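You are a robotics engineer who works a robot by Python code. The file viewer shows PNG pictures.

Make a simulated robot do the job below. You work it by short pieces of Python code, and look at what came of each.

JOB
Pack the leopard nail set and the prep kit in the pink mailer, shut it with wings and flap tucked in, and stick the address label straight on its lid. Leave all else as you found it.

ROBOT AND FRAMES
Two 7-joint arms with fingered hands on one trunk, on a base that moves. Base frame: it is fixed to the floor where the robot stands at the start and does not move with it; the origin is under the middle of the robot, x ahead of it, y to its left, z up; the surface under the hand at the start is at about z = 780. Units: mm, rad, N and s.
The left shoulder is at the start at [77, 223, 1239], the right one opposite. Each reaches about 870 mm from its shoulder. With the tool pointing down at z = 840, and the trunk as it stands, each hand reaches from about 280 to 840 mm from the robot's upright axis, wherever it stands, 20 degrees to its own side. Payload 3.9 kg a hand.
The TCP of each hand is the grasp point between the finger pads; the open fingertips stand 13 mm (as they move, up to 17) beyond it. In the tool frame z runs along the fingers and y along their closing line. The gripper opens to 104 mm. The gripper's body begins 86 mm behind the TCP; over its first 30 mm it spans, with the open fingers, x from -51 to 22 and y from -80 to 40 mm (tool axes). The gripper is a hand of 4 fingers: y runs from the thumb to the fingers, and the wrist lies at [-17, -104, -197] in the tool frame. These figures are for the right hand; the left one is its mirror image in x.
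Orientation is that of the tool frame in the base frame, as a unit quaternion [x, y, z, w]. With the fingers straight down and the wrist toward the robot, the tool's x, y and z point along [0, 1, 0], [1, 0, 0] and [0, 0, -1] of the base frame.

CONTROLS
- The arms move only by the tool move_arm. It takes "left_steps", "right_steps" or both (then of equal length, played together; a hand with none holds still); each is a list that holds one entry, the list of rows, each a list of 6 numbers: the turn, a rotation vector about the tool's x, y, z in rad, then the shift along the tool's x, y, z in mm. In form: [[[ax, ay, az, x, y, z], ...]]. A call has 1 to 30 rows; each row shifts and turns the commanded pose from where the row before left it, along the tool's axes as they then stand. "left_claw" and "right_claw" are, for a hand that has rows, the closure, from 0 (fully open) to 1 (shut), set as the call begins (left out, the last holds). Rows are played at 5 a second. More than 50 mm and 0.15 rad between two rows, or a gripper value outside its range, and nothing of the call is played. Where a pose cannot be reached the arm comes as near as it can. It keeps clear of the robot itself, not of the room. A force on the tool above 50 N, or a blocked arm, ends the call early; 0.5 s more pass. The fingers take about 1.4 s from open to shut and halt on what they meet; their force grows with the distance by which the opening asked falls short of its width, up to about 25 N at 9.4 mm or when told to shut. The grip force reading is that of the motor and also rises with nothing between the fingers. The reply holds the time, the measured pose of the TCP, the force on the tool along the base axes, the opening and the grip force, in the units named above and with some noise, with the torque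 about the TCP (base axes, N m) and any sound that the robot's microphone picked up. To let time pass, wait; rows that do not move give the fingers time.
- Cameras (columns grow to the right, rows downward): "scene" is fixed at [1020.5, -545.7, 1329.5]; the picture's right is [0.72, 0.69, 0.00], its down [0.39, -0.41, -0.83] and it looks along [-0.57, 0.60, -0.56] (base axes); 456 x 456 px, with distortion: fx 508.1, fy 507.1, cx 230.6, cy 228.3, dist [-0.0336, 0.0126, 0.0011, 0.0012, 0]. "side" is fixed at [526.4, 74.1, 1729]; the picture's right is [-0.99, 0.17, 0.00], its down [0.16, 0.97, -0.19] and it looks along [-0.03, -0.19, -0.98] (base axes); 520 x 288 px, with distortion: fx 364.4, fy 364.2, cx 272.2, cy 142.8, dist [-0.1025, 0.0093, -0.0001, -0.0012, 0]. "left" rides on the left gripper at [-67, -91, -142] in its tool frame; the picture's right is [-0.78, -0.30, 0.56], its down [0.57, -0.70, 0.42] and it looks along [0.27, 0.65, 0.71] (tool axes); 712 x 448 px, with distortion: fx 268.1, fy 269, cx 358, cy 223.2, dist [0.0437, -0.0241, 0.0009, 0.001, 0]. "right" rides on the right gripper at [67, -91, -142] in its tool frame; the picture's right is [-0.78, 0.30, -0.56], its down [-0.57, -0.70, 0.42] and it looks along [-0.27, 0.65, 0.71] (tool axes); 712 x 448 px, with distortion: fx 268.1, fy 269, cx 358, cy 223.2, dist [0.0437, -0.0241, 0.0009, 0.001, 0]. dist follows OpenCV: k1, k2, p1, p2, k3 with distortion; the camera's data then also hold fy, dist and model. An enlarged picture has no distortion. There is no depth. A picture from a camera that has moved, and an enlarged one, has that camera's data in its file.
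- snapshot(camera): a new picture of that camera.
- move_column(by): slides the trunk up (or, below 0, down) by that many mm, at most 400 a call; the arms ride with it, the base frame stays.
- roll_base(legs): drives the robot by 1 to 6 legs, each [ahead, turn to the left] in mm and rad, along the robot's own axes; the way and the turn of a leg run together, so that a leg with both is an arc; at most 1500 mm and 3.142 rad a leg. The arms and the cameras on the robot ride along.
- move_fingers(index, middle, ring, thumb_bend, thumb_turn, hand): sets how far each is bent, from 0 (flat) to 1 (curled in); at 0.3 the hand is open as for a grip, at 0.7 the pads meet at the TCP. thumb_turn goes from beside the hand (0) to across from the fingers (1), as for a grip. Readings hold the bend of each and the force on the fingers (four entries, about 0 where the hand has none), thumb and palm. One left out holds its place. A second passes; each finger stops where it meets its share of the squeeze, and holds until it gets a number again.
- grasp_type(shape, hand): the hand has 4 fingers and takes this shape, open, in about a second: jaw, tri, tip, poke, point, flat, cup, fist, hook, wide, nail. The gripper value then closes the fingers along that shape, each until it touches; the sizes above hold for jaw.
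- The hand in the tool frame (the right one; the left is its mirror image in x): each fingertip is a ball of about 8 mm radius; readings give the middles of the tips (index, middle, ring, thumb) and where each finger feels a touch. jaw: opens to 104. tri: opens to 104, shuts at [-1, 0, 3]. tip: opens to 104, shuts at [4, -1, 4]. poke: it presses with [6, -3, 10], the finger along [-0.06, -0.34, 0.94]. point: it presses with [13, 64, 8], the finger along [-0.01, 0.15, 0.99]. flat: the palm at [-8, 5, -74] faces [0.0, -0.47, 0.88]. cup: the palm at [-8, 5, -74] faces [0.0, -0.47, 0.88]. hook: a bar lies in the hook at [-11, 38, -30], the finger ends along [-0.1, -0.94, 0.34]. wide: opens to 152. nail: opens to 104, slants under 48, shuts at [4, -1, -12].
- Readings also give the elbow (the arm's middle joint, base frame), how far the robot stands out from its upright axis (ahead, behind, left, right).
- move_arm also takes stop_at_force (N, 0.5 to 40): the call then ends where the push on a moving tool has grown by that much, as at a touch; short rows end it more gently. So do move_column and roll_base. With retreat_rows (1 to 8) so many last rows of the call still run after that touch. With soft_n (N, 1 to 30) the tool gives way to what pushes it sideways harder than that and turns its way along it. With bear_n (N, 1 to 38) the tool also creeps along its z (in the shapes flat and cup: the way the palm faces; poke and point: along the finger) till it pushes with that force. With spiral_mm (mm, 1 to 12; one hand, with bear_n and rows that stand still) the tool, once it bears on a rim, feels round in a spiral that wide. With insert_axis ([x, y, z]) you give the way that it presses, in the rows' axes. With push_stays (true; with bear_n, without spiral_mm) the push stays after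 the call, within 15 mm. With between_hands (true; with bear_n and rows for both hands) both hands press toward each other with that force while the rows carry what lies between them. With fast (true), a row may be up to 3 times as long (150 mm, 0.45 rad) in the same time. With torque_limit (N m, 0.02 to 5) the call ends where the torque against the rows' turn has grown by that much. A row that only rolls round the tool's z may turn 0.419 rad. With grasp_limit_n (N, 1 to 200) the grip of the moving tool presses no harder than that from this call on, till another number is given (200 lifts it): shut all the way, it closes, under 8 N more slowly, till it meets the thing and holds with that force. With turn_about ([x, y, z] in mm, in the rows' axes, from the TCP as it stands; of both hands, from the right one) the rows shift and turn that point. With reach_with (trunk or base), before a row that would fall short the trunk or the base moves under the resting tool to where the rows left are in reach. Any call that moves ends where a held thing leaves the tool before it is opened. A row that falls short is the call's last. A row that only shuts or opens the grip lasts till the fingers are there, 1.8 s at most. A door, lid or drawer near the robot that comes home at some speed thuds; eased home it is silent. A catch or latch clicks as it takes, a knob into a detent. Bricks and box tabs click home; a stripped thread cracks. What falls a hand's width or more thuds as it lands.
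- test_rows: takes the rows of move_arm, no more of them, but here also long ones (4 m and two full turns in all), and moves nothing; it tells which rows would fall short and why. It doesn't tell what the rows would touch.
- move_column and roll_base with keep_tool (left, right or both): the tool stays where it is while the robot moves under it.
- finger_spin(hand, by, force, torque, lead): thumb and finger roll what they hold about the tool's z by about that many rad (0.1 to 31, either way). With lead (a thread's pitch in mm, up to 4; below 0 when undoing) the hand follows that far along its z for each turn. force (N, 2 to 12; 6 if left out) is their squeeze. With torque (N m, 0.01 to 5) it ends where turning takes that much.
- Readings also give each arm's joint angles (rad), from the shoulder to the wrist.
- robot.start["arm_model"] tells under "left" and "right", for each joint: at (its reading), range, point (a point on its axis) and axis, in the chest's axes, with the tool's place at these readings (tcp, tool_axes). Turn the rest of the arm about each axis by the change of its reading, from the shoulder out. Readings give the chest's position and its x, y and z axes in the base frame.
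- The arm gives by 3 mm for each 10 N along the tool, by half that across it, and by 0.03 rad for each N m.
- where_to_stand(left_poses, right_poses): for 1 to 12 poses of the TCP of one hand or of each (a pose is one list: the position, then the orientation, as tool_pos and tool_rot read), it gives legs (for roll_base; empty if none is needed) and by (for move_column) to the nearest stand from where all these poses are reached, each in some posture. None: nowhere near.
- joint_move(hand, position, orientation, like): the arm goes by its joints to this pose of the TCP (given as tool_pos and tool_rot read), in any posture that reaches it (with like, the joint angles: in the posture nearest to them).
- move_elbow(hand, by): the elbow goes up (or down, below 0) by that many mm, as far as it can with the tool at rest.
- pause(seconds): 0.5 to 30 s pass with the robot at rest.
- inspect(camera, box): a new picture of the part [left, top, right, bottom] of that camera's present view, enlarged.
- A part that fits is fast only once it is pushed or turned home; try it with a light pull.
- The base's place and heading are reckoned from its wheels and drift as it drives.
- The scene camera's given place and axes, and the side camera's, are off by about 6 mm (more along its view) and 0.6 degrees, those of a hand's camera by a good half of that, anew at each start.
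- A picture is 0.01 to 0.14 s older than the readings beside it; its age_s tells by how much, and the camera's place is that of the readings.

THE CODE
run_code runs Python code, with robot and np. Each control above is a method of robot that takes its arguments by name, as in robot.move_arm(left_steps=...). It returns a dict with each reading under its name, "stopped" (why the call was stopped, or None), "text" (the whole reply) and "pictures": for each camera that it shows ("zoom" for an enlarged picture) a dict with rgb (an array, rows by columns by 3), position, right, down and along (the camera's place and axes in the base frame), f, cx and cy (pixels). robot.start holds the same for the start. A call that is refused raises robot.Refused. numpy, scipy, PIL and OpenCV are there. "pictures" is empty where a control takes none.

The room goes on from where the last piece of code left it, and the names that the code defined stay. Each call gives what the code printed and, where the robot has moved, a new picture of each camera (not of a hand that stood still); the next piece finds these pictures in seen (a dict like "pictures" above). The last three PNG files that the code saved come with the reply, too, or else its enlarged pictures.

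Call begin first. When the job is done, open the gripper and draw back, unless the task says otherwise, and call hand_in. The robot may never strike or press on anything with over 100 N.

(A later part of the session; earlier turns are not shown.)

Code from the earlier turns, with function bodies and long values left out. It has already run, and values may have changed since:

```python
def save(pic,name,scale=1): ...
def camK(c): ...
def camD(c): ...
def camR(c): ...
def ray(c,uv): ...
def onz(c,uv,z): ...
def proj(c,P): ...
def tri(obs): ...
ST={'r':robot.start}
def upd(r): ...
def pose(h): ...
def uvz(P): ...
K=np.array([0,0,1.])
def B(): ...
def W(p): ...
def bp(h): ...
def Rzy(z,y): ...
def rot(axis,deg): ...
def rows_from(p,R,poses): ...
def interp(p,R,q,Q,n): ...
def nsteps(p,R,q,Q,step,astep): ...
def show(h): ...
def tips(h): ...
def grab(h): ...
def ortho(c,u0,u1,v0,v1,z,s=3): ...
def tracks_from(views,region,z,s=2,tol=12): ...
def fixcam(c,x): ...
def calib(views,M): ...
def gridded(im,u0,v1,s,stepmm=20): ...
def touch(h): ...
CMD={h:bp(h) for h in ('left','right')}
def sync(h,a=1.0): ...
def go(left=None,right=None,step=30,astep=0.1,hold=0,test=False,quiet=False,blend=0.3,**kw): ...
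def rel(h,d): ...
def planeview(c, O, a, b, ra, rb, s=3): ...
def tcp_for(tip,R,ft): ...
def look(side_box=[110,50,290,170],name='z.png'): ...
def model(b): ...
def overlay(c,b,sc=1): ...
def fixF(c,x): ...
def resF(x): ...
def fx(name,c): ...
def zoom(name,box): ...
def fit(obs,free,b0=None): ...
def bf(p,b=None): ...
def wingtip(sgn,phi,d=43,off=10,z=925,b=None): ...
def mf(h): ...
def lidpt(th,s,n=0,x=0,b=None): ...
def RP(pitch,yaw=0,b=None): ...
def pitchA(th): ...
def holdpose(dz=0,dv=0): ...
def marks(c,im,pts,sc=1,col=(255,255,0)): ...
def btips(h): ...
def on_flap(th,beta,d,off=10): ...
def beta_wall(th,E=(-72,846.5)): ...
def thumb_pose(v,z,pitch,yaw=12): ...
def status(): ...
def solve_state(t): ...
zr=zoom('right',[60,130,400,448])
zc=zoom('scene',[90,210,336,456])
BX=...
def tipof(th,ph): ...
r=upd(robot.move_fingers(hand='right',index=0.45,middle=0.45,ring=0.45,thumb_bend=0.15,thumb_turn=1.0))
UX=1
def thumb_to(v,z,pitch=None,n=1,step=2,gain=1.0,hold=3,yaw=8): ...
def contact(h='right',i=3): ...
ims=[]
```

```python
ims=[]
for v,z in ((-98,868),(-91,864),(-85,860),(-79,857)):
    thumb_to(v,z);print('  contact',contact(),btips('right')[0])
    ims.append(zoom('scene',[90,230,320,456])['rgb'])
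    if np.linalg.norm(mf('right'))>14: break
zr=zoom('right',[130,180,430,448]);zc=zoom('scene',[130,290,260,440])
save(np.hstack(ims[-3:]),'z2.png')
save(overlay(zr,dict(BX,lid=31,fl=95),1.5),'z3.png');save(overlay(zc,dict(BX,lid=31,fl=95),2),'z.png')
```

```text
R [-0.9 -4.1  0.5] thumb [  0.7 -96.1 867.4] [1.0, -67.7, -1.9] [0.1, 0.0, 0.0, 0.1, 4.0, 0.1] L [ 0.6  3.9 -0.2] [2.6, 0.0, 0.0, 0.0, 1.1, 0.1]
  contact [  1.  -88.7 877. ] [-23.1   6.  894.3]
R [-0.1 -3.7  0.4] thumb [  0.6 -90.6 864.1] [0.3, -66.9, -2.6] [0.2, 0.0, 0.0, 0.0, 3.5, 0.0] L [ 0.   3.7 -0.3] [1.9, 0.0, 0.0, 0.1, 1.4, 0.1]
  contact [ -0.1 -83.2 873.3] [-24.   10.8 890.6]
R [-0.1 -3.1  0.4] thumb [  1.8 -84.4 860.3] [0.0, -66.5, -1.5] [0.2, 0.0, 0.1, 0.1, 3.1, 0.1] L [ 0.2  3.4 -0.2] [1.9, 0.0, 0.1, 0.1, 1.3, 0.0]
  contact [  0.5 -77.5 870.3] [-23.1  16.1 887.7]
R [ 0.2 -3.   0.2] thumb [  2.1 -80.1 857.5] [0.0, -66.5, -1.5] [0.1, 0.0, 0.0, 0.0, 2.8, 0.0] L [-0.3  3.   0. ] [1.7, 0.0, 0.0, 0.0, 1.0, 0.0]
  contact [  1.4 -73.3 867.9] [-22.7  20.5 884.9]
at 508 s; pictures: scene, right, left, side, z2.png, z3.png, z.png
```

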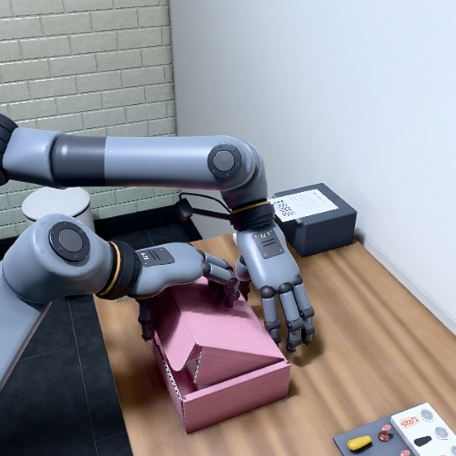

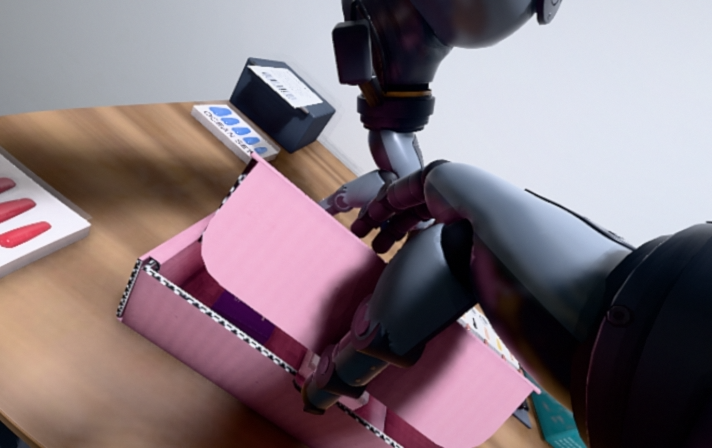

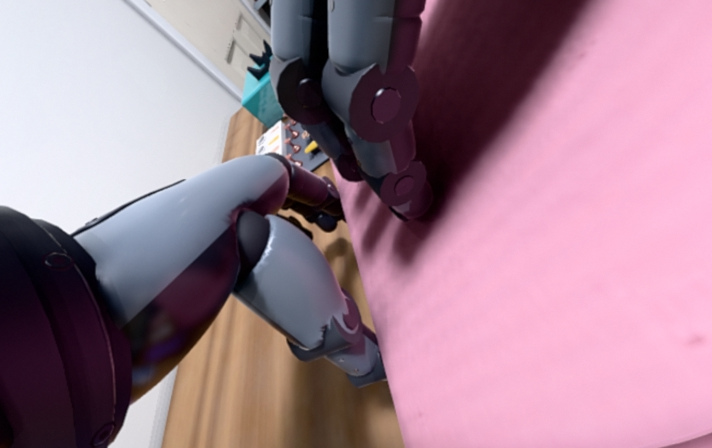

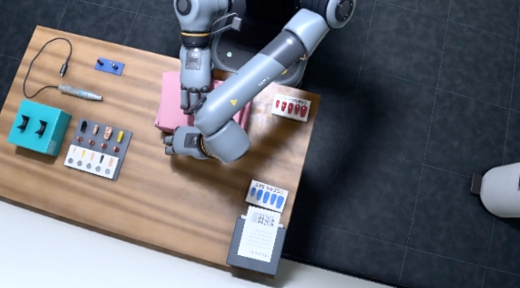

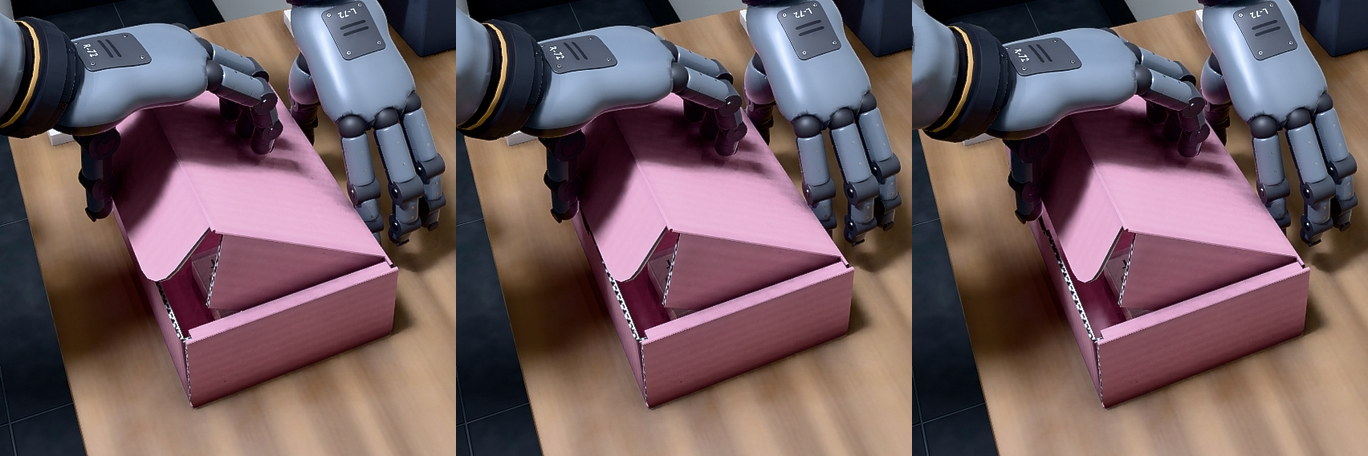

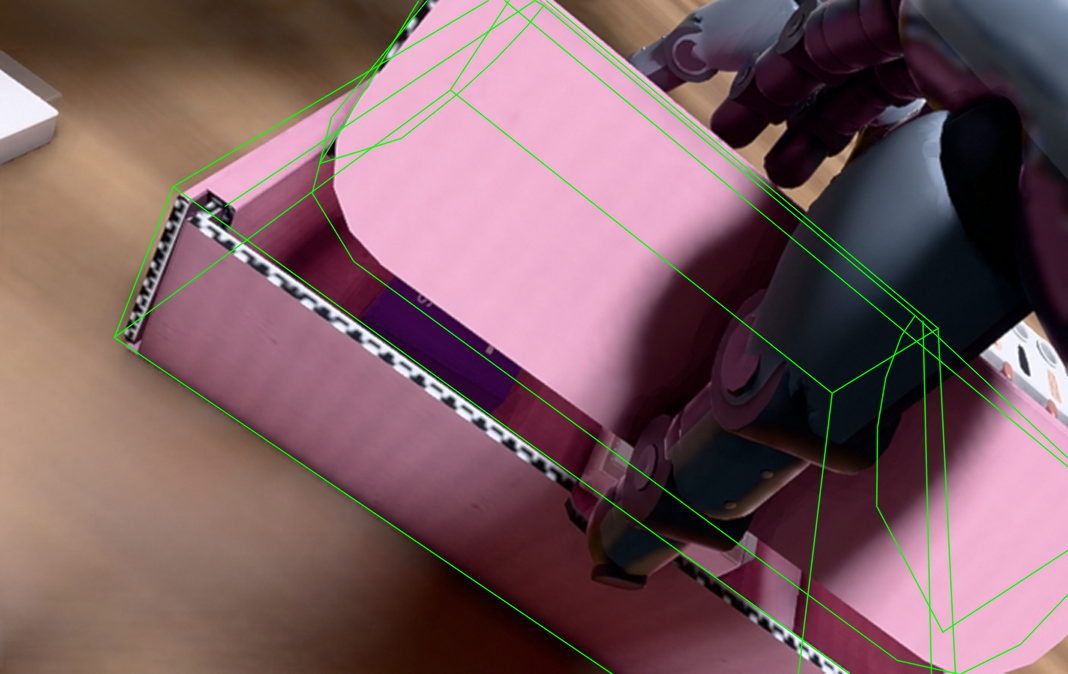

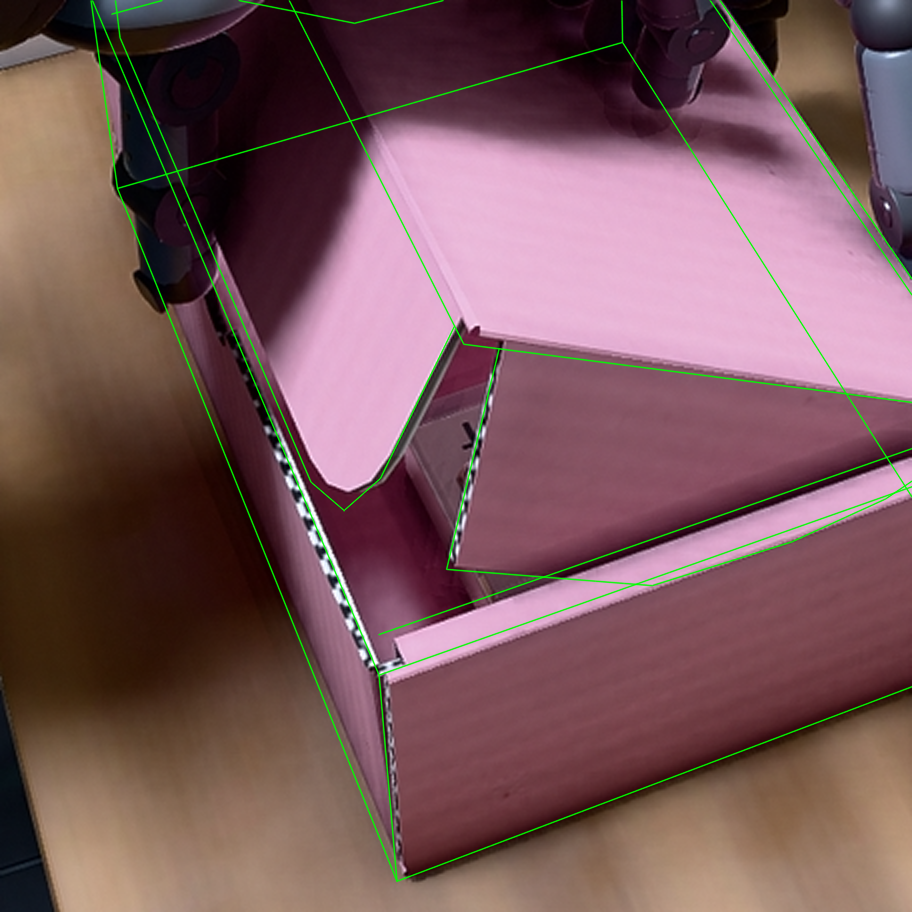

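```python
UX=2
for v,z in ((-76,854),(-73,850),(-72.5,846.5)):
    thumb_to(v,z,step=1.5);print('  contact',contact(),btips('right')[0])
touch('right')
zr=zoom('right',[130,180,430,448]);zc=zoom('scene',[130,290,260,440])
save(zr,'z3.png',1.5);save(overlay(zc,dict(BX,lid=28,fl=103),2),'z.png')
```

```text
R [ 0.2 -2.3  0.3] thumb [  0.8 -73.8 853.5] [0.5, -65.3, -0.9] [0.3, 0.0, 0.1, 0.0, 2.3, 0.0] L [-0.   2.  -0.2] [1.0, 0.0, 0.1, 0.0, 1.2, 0.0]
  contact [ -0.2 -67.4 863.2] [-23.4  25.5 881.2]
R [-0.5 -2.3  0.7] thumb [  2.1 -71.6 848.6] [0.8, -64.7, -0.5] [1.1, 0.0, 0.1, 0.0, 2.5, 0.0] L [-0.1  2.3 -0.6] [1.1, 0.1, 0.0, 0.1, 1.2, 0.0]
  contact [  2.  -66.2 859.3] [-21.7  26.9 876.7]
R [ 0.2 -1.6  2. ] thumb [  0.5 -72.2 849.2] [0.8, -64.7, -0.5] [3.9, 0.0, 0.1, 0.1, 2.7, 0.1] L [-0.   2.3 -0.2] [1.0, 0.0, 0.1, 0.0, 1.3, 0.0]
  contact [  0.5 -67.1 858.3] [-23.3  26.4 877.3]
['right_mean force: [-0.51, -1.54, 1.95]', 'right_touch: [[10.9, 35.3, 7.8], -, -, [0.1, -57.0, -7.6]]']
at 516 s; pictures: scene, right, side, z3.png, z.png
```

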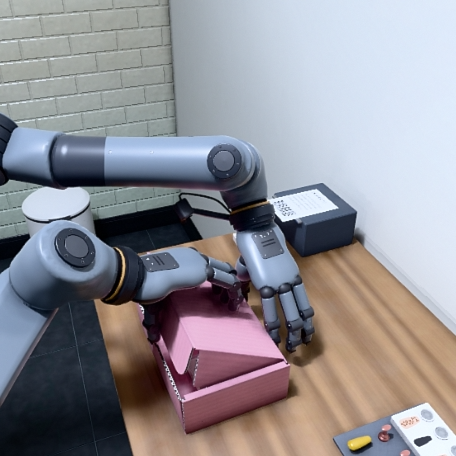

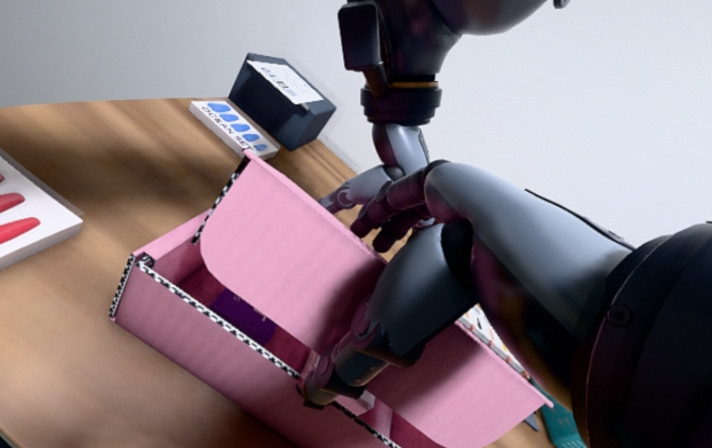

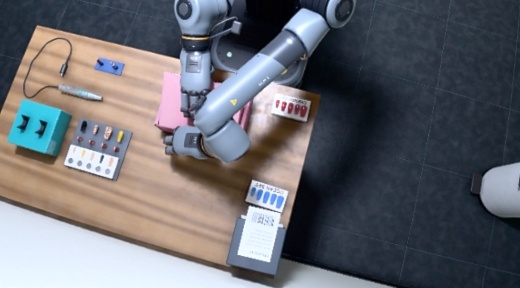

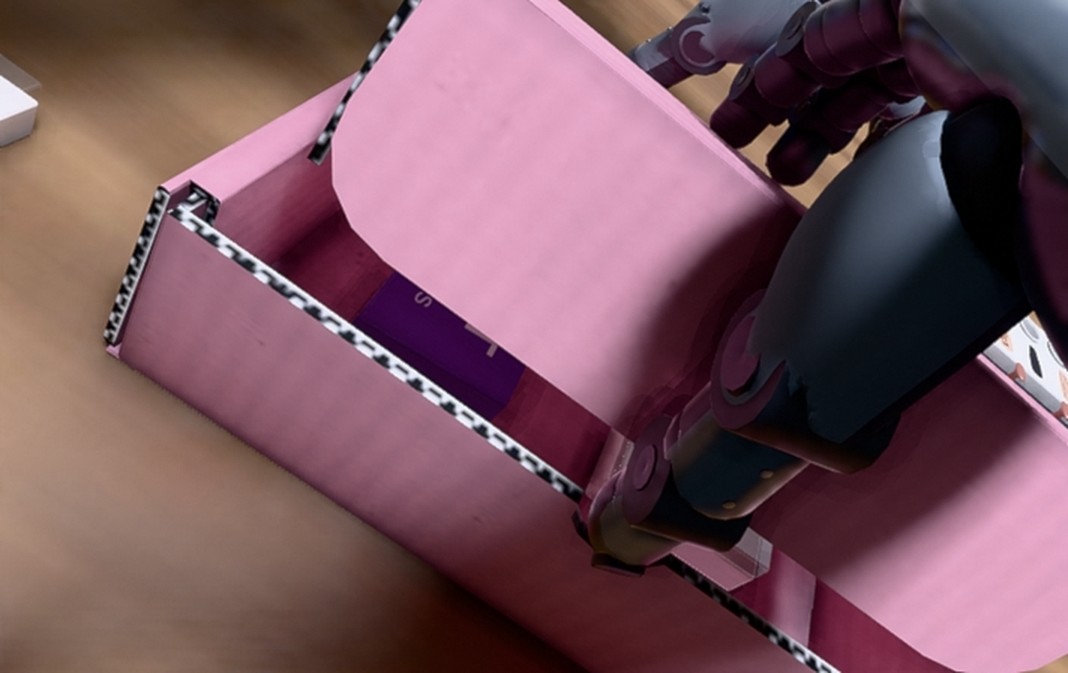

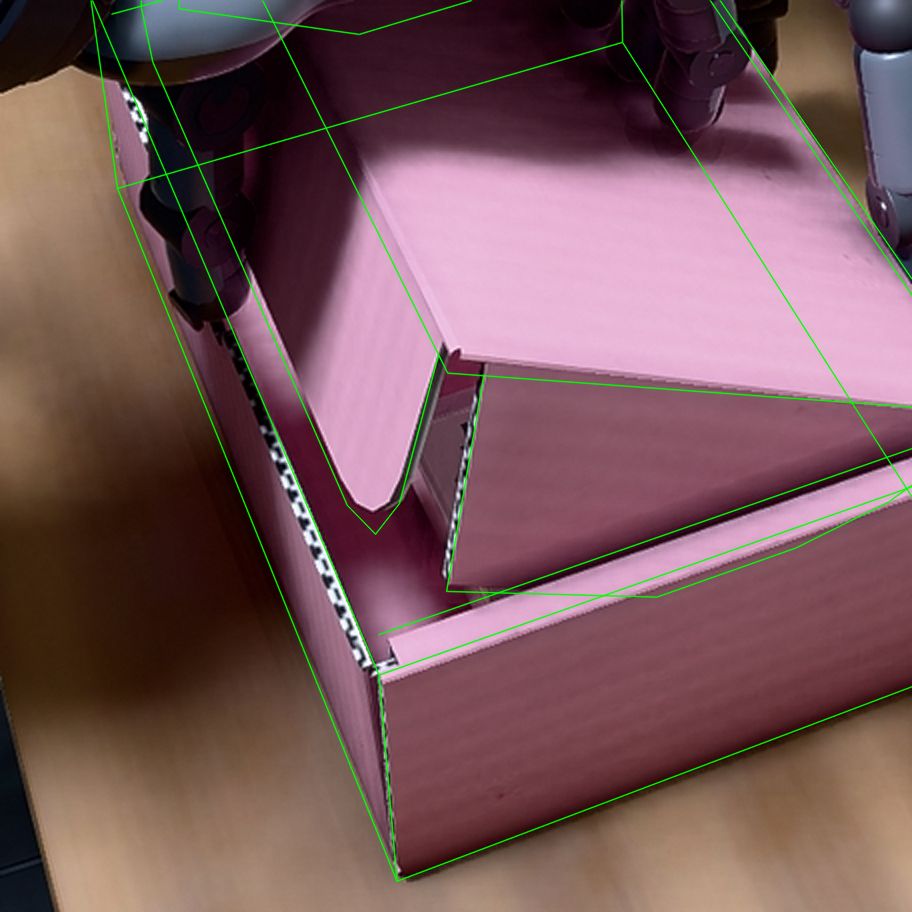

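```python
ims=[]
for p in (15,12):
    thumb_to(-72,847.5,pitch=p,gain=0.6);print('  contact',contact(),btips('right')[0])
    ims.append(zoom('scene',[130,290,260,440])['rgb'])
r=upd(robot.move_fingers(hand='right',index=0.53,middle=0.53,ring=0.53));status();print('  contact',contact(),btips('right')[0]);touch('right')
zr=zoom('right',[130,180,430,448]);zc=zoom('scene',[130,290,260,440])
save(np.hstack(ims),'z2.png')
save(zr,'z3.png',1.5);save(overlay(zc,dict(BX,lid=22,fl=100),2),'z.png')
```

```text
R [-0.6 -2.8  1.4] thumb [  3.5 -72.  845.5] [0.8, -64.7, -0.5] [0.2, 1.2, 0.0, 0.0, 2.9, 0.0] L [ 0.2  2.5 -0.1] [1.4, 0.0, 0.0, 0.0, 1.1, 0.1]
  contact [  3.5 -66.4 844.7] [-21.5  30.1 868.6]
R [-0.7 -2.   4.5] thumb [  1.8 -73.4 850.4] [1.4, -66.6, -1.7] [2.1, 3.2, 0.0, 0.0, 5.0, 0.1] L [ 0.   2.6 -0.4] [1.4, 0.1, 0.0, 0.0, 1.2, 0.0]
  contact [ -2.3 -57.3 897.5] [-22.3  29.4 869.8]
R [ 0.  -0.4  6.9] thumb [  2.  -72.8 851.5] [1.4, -66.6, -1.7] [4.0, 7.2, 0.0, 0.1, 7.9, 0.0] L [-0.1  2.   0. ] [0.9, 0.1, 0.0, 0.0, 0.8, 0.0]
  contact [ -0.6 -58.9 892.6] [-22.   26.2 869.5]
['right_mean force: [-0.16, -0.36, 6.91]', 'right_touch: [[11.1, 32.8, 9.1], [-7.0, 37.1, 12.8], -, [2.1, -43.3, -38.4]]']
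at 525 s; pictures: scene, right, side, z2.png, z3.png, z.png
```

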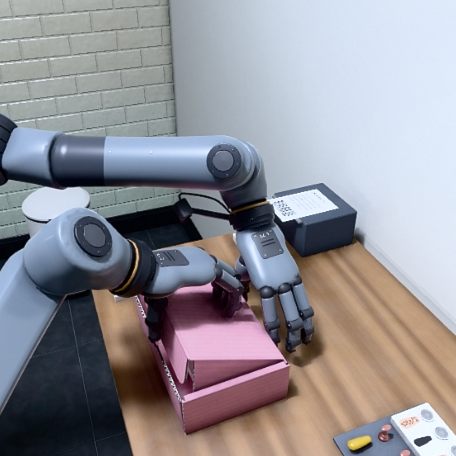

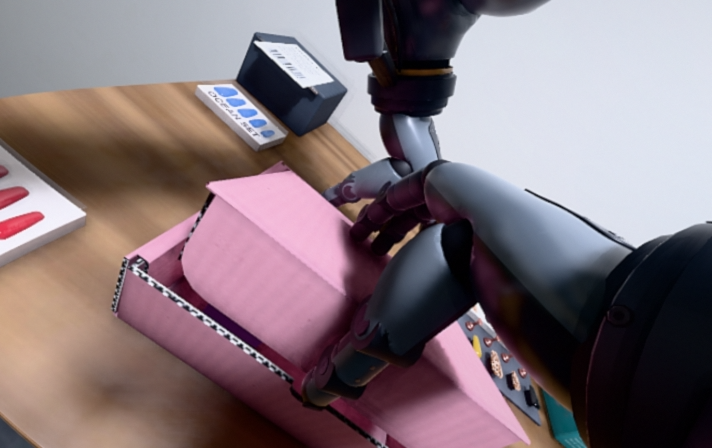

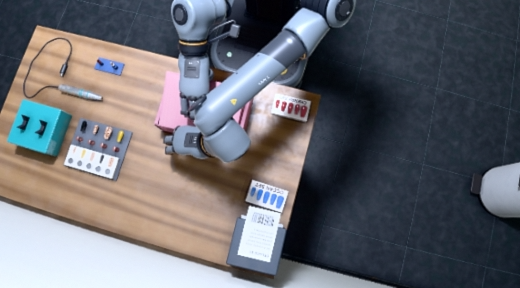

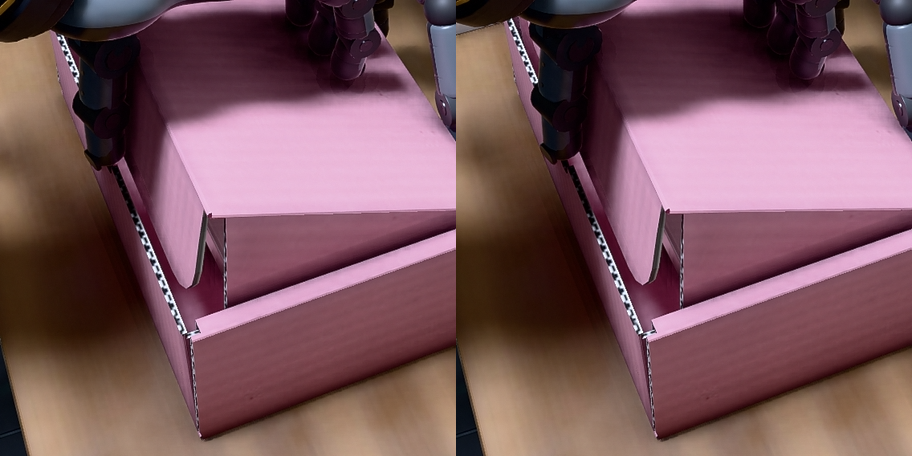

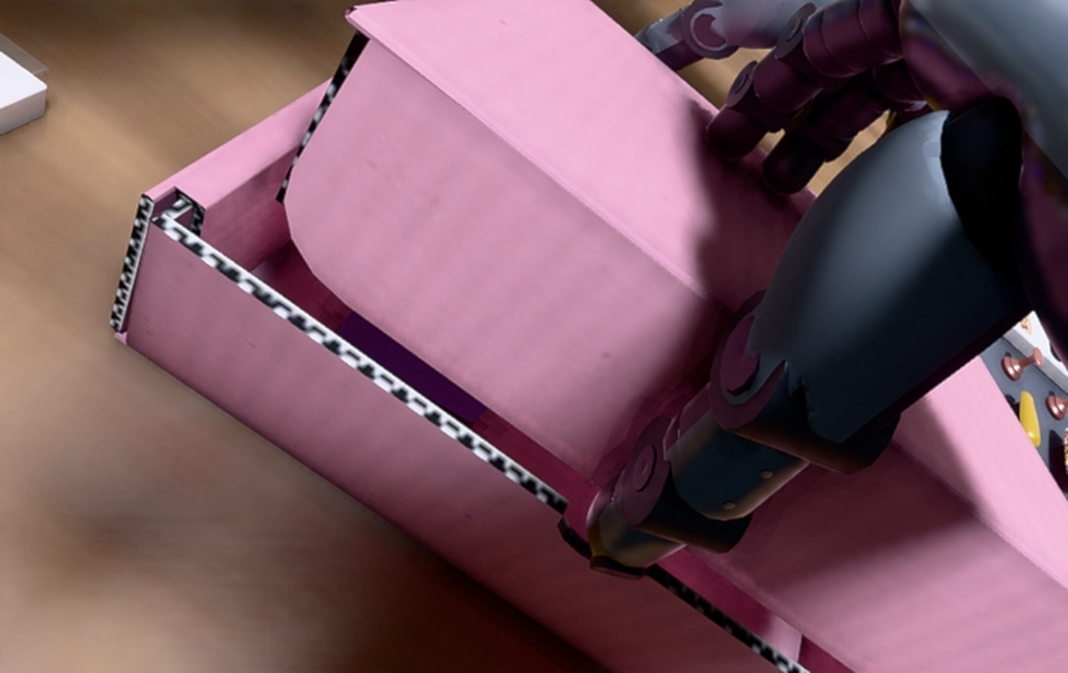

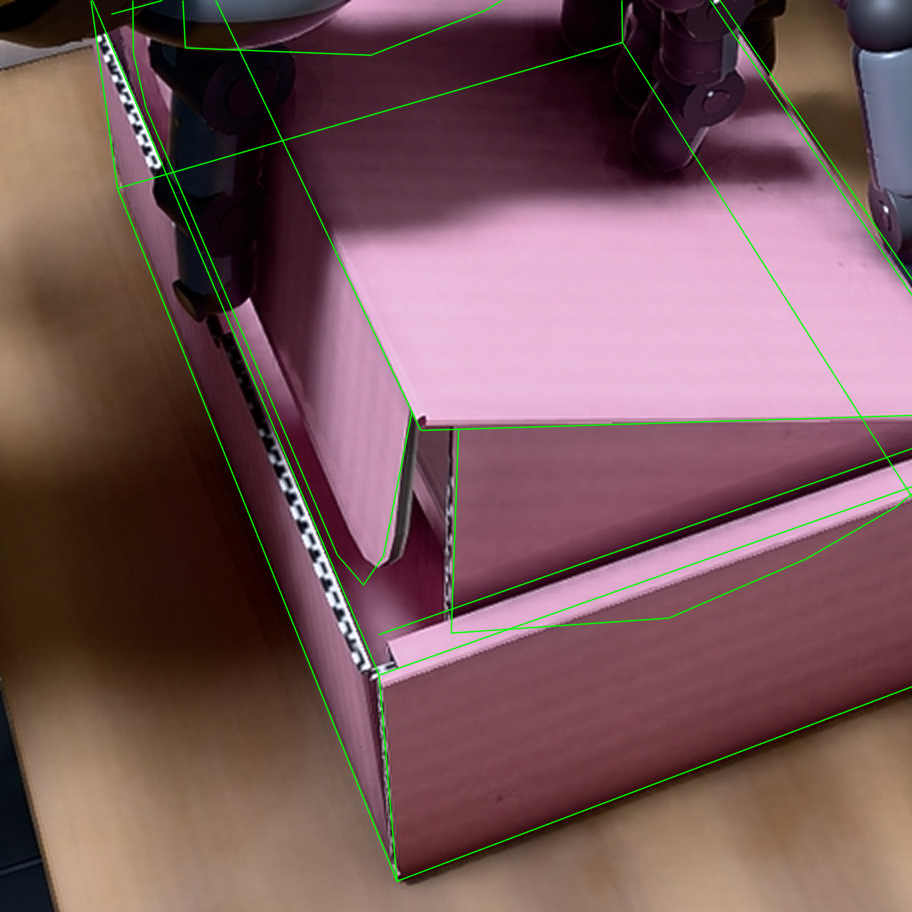

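```python
go(right=(rel('right',rot(K,BX['yaw'])@np.array([0,-1,-3.5])),None),step=1.2,hold=2,blend=0,quiet=True);status();print(btips('right'))
z1=zoom('scene',[130,290,260,440])
r=upd(robot.move_fingers(hand='right',thumb_bend=0.0));status();print(btips('right'),r['right_bend']);touch('right')
zr=zoom('right',[130,180,430,448]);zc=zoom('scene',[130,290,260,440])
save(z1,'z2.png',1.5)
save(zr,'z3.png',1.5);save(overlay(zc,dict(BX,lid=18,fl=100),2),'z.png')
```

```text
R [ 3.4 -2.3 11.9] thumb [  1.7 -73.  849.8] [1.4, -66.6, -1.7] [5.7, 9.6, 0.1, 0.0, 9.7, 0.0] L [-0.3  2.3 -0.6] [1.5, 0.0, 0.0, 0.0, 1.0, 0.0]
[[-22.2  25.9 869. ]
 [ -0.1  30.2 869.5]
 [ 21.6  25.2 871.5]
 [  1.7 -73.  849.8]]
R [ 2.6 -2.5 10.1] thumb [  6.7 -87.6 853.8] [-1.3, -79.7, -8.7] [3.3, 5.1, 0.8, 0.1, 2.8, 0.0] L [ 0.1  2.3 -0.5] [1.4, 0.1, 0.1, 0.1, 1.1, 0.0]
[[-21.9  25.1 868.3]
 [ -1.1  31.8 868.4]
 [ 21.9  24.6 870.4]
 [  6.7 -87.6 853.8]] [0.48, 0.46, 0.53, 0.0, 0.97]
['right_mean force: [1.4, -3.33, 10.1]', 'right_touch: [[11.9, 34.8, 9.6], [-7.0, 38.0, 12.4], [-36.6, 29.6, 9.6], [1.5, -44.9, -38.0]]']
at 531 s; pictures: scene, right, side, z2.png, z3.png, z.png
```

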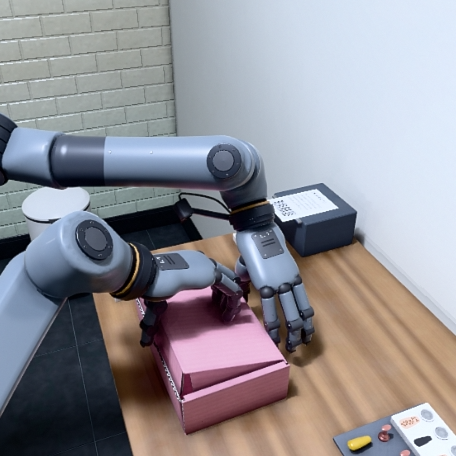

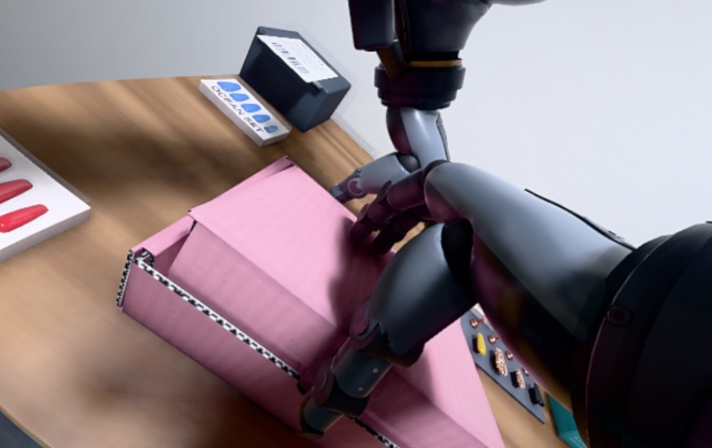

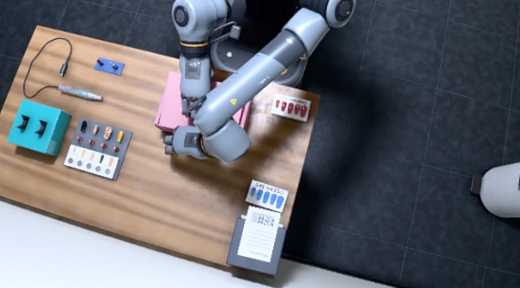

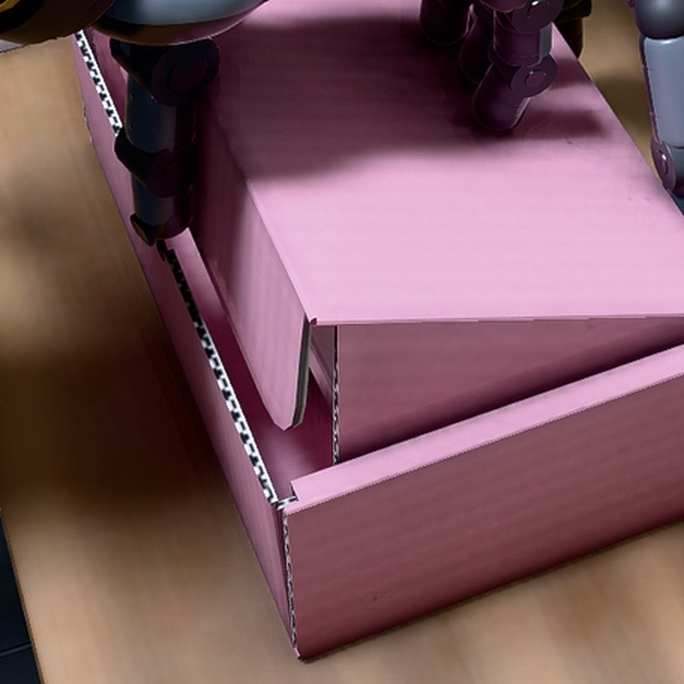

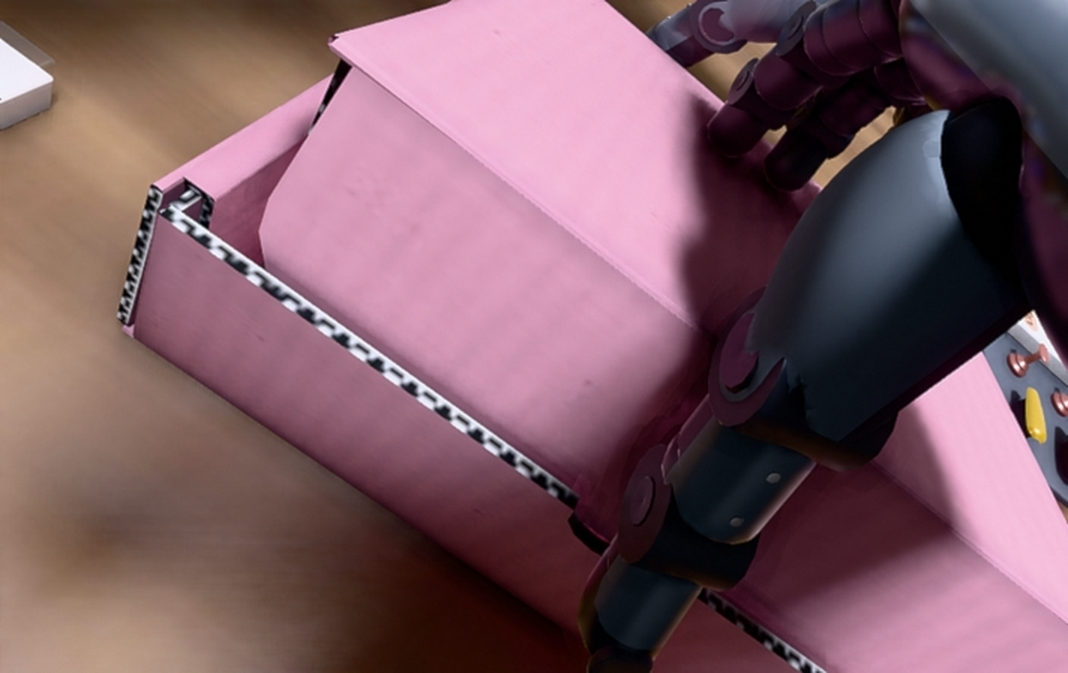

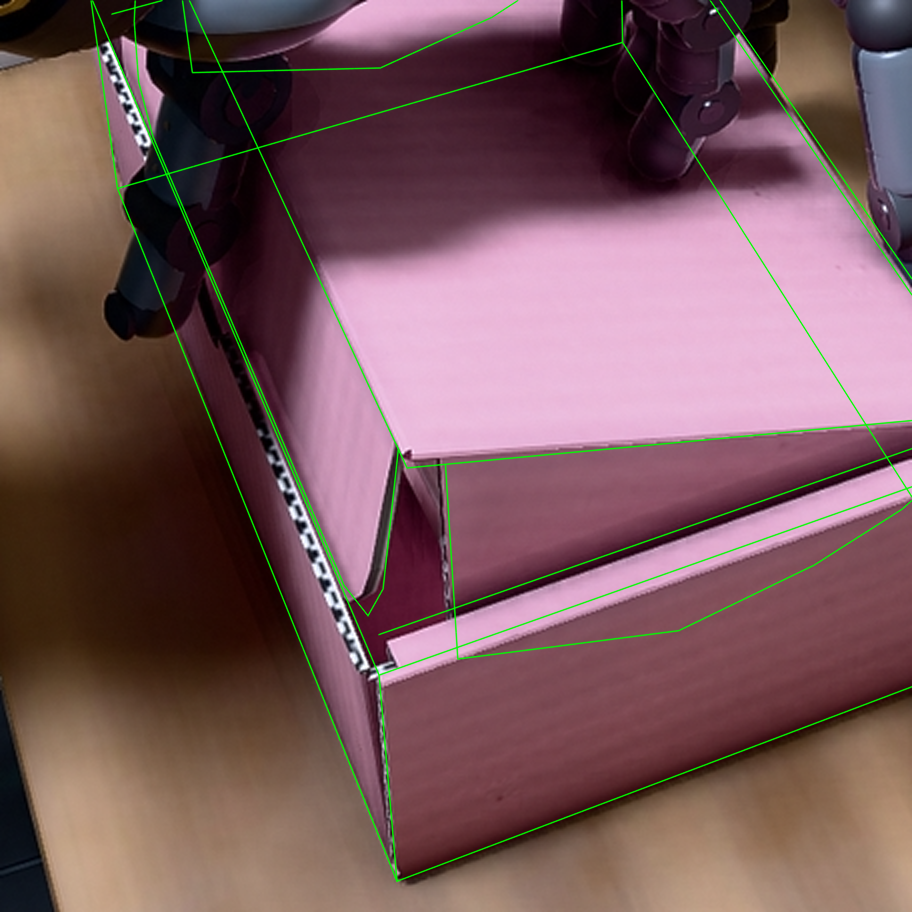

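```python
go(right=[(rel('right',[0,-3,7]),None),(rel('right',[0,-30,22]),None)],step=5,blend=0.5,quiet=True);status()
r=upd(robot.move_fingers(hand='right',index=0.4,middle=0.4,ring=0.4));print(r['right_fingertips'])
FM=np.array(r['right_fingertips'][1])
def fing_pose(x,v,z,pitch=8,yaw=0): 
    R=RP(pitch,yaw);return (tcp_for(bf([x,v,z]),R,FM),R)
go(right=fing_pose(0,-36,905),step=10,quiet=True);print(btips('right'))
z1=zoom('scene',[130,290,260,440])
def lidtop(th,s): 
    a=np.radians(th);return (69.5-s*np.cos(a)+10*np.sin(a),843.5+s*np.sin(a)+10*np.cos(a))
for th in (17,12,7,3):
    go(right=fing_pose(0,*lidtop(th,114)),step=3,hold=2,quiet=True,blend=0);status();print(btips('right')[1])
    if np.linalg.norm(mf('right'))>12: break
zr=zoom('right',[130,180,430,448]);zc=zoom('scene',[130,290,260,440])
save(z1,'z2.png',1.5)
save(zr,'z3.png',1.5);save(overlay(zc,dict(BX,lid=3,fl=92),2),'z.png')
```

```text
STOPPED: stopped in row 4 (right hand): the held thing left the tool; the commanded pose is now the measured one
R [ 0.8 -0.1 -0.1] thumb [  3.8 -83.3 852.5] [-0.2, -73.5, -5.5] [0.1, 0.0, 0.0, 0.0, 0.0, 0.0] L [ 0.3 -0.6  0. ] [0.1, 0.0, 0.0, 0.0, 0.1, 0.0]
[[10.7, 45.6, 4.0], [-11.7, 45.8, 3.3], [-33.8, 47.0, -0.1], [-0.9, -78.4, -7.6]]
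[[ -22.2  -38.5  903.7]
 [   0.2  -38.4  904.4]
 [  22.3  -37.6  907.8]
 [ -10.2 -162.9  897.4]]
R [ 0.  -0.2  0.1] thumb [  -9.7 -161.8  878.3] [-0.9, -78.4, -7.6] [0.0, 0.0, 0.1, 0.1, 0.0, 0.1] L [ 0.3 -0.3  0.4] [0.1, 0.0, 0.1, 0.0, 0.2, 0.0]
[  0.7 -37.3 885.1]
R [-0.1  0.1  1.2] thumb [  -9.6 -165.   869.3] [-0.9, -78.4, -7.6] [0.0, 1.2, 0.0, 0.1, 0.0, 0.0] L [ 0.1 -0.4  0.2] [0.1, 0.0, 0.0, 0.0, 0.2, 0.0]
[ -0.5 -39.5 875.1]
R [ 0.3 -0.1  1. ] thumb [ -11.2 -166.9  859.2] [-0.9, -78.4, -7.6] [0.0, 0.1, 0.1, 0.0, 0.1, 0.0] L [0.2 0.  0. ] [0.0, 0.0, 0.0, 0.0, 0.1, 0.1]
[ -1.8 -41.4 864.5]
R [-0.2 -0.   0.2] thumb [ -10.6 -169.6  850.8] [-0.9, -78.4, -7.6] [0.0, 0.1, 0.1, 0.0, 0.0, 0.1] L [-0.1 -0.2  0. ] [0.0, 0.0, 0.1, 0.0, 0.2, 0.0]
[ -0.8 -45.8 857.3]
at 547 s; pictures: scene, right, left, side, z2.png, z3.png, z.png
```

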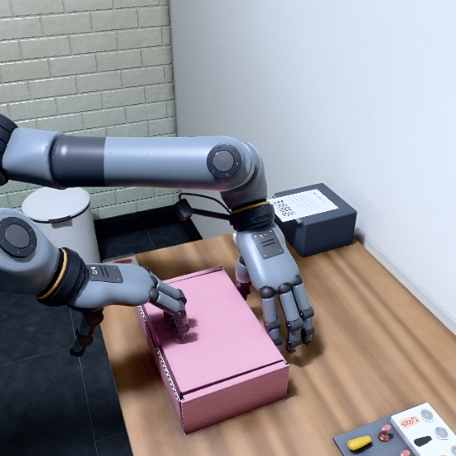

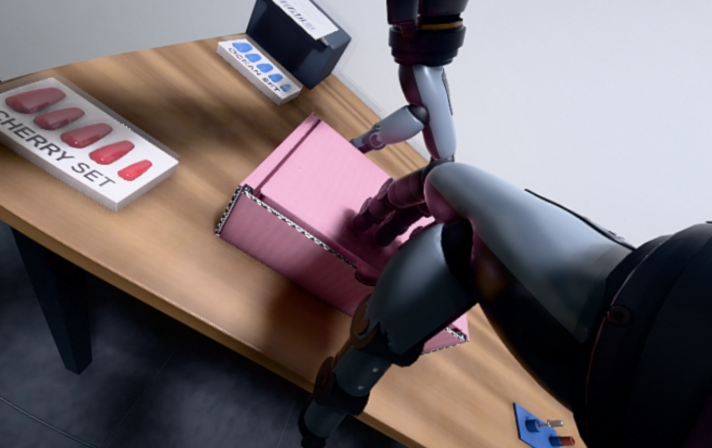

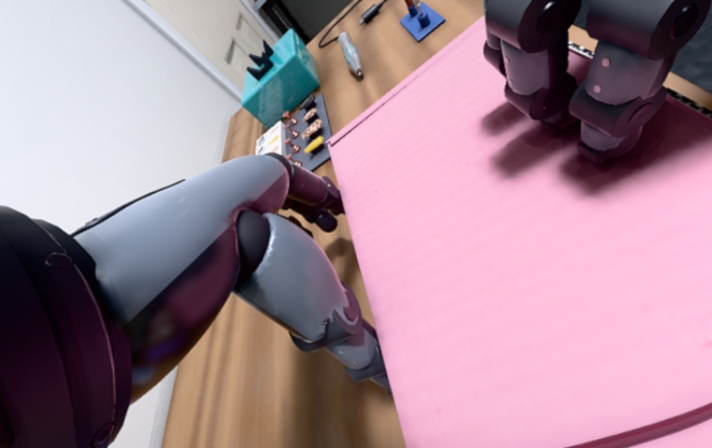

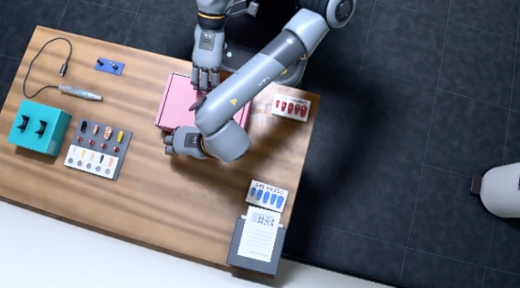

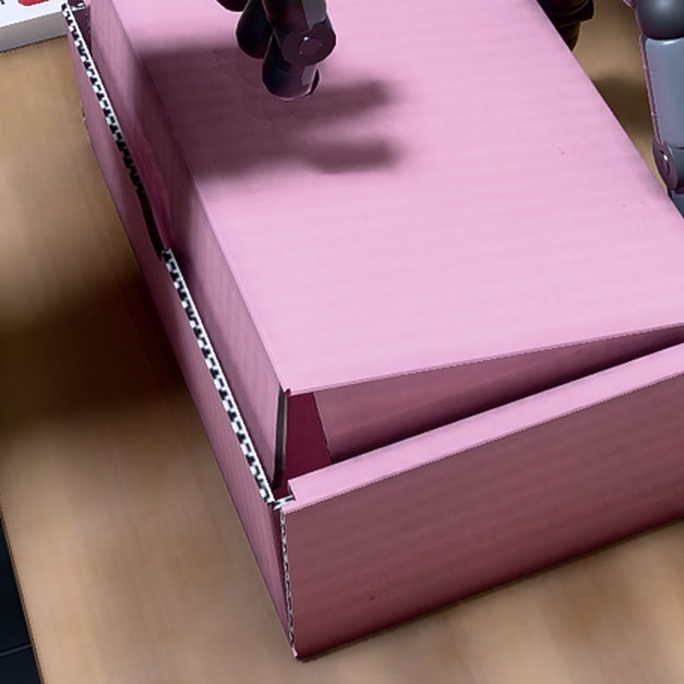

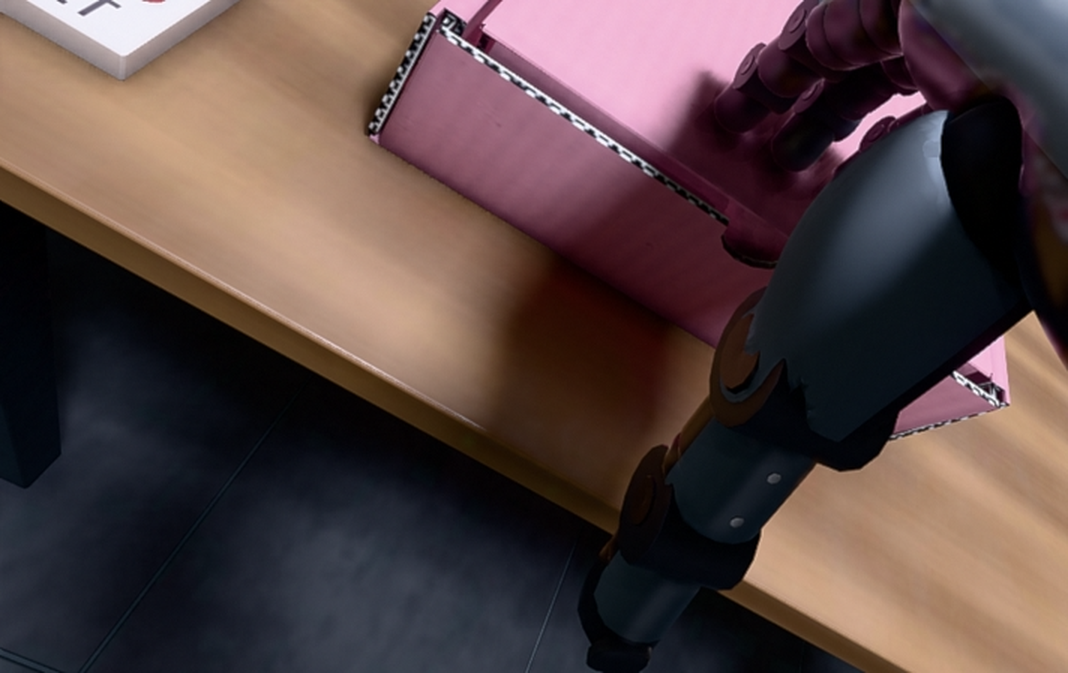

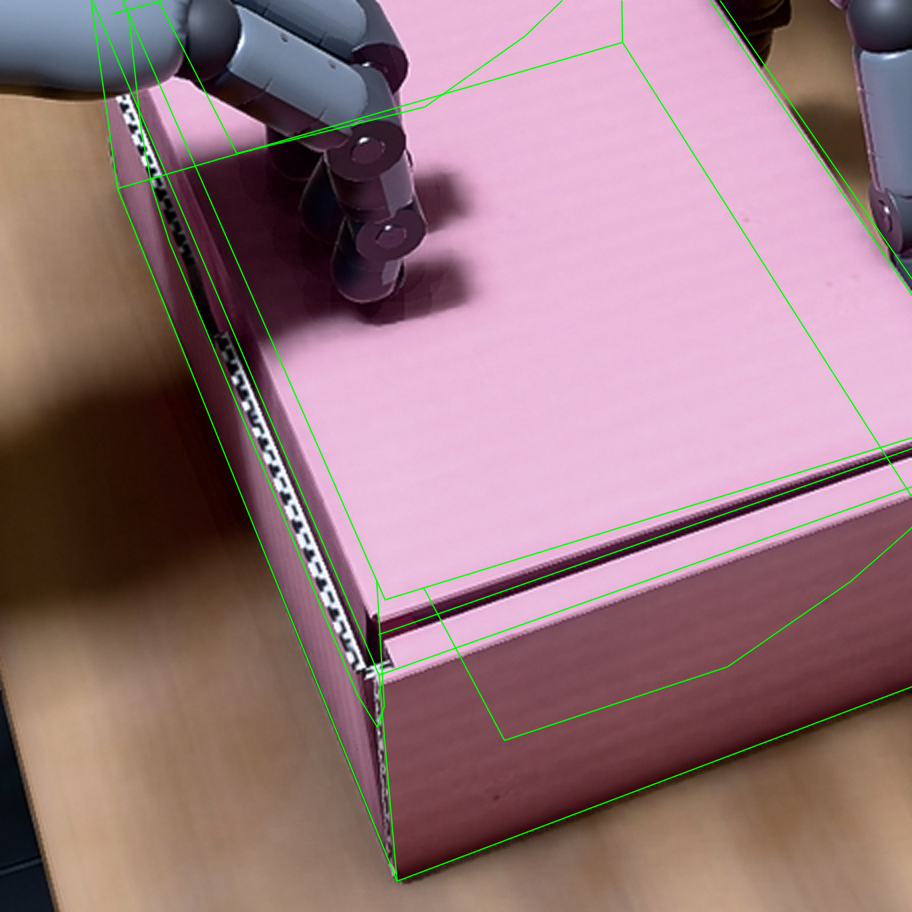

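```python
for i in range(6):
    r=go(right=(rel('right',[0,0,-1.5]),None),step=1.5,hold=3,quiet=True,blend=0);F=mf('right');print(F.round(1),btips('right')[1],ST['r']['right_finger forces'],[l for l in r['text'].split('\n') if 'sound' in l or 'click' in l])
    if F[2]>4: break
touch('right')
zr=zoom('right',[190,160,390,330]);zc=zoom('scene',[130,290,260,440])
save(zr,'z3.png',1.5);save(zc,'z.png',2)
```

```text
[-0.1  0.1  0.8] [ -1.1 -43.3 857. ] [0.1, 1.1, 0.1, 0.1, 0.1, 0.0] []
[0.5 0.4 0.5] [ -1.8 -43.5 855.8] [0.0, 0.4, 0.0, 0.1, 0.0, 0.0] []
[-0.   0.1  0.7] [ -1.6 -42.4 853.9] [0.0, 1.0, 0.0, 0.0, 0.0, 0.1] []
[ 0.1 -0.5  0.6] [ -1.3 -42.4 851.9] [0.1, 0.0, 0.0, 0.0, 0.0, 0.0] []
[ 0.2 -0.4  1.3] [ -0.5 -42.3 850.5] [0.0, 1.4, 0.0, 0.1, 0.1, 0.0] []
[ 0.  -0.4  2.8] [ -0.1 -43.6 852. ] [0.2, 0.6, 0.1, 0.0, 0.1, 0.0] []
['right_mean force: [-0.15, -0.37, 2.81]', 'right_touch: [-, [-12.2, 46.8, 12.1], -, -]']
at 558 s; pictures: scene, right, side, z3.png, z.png
```

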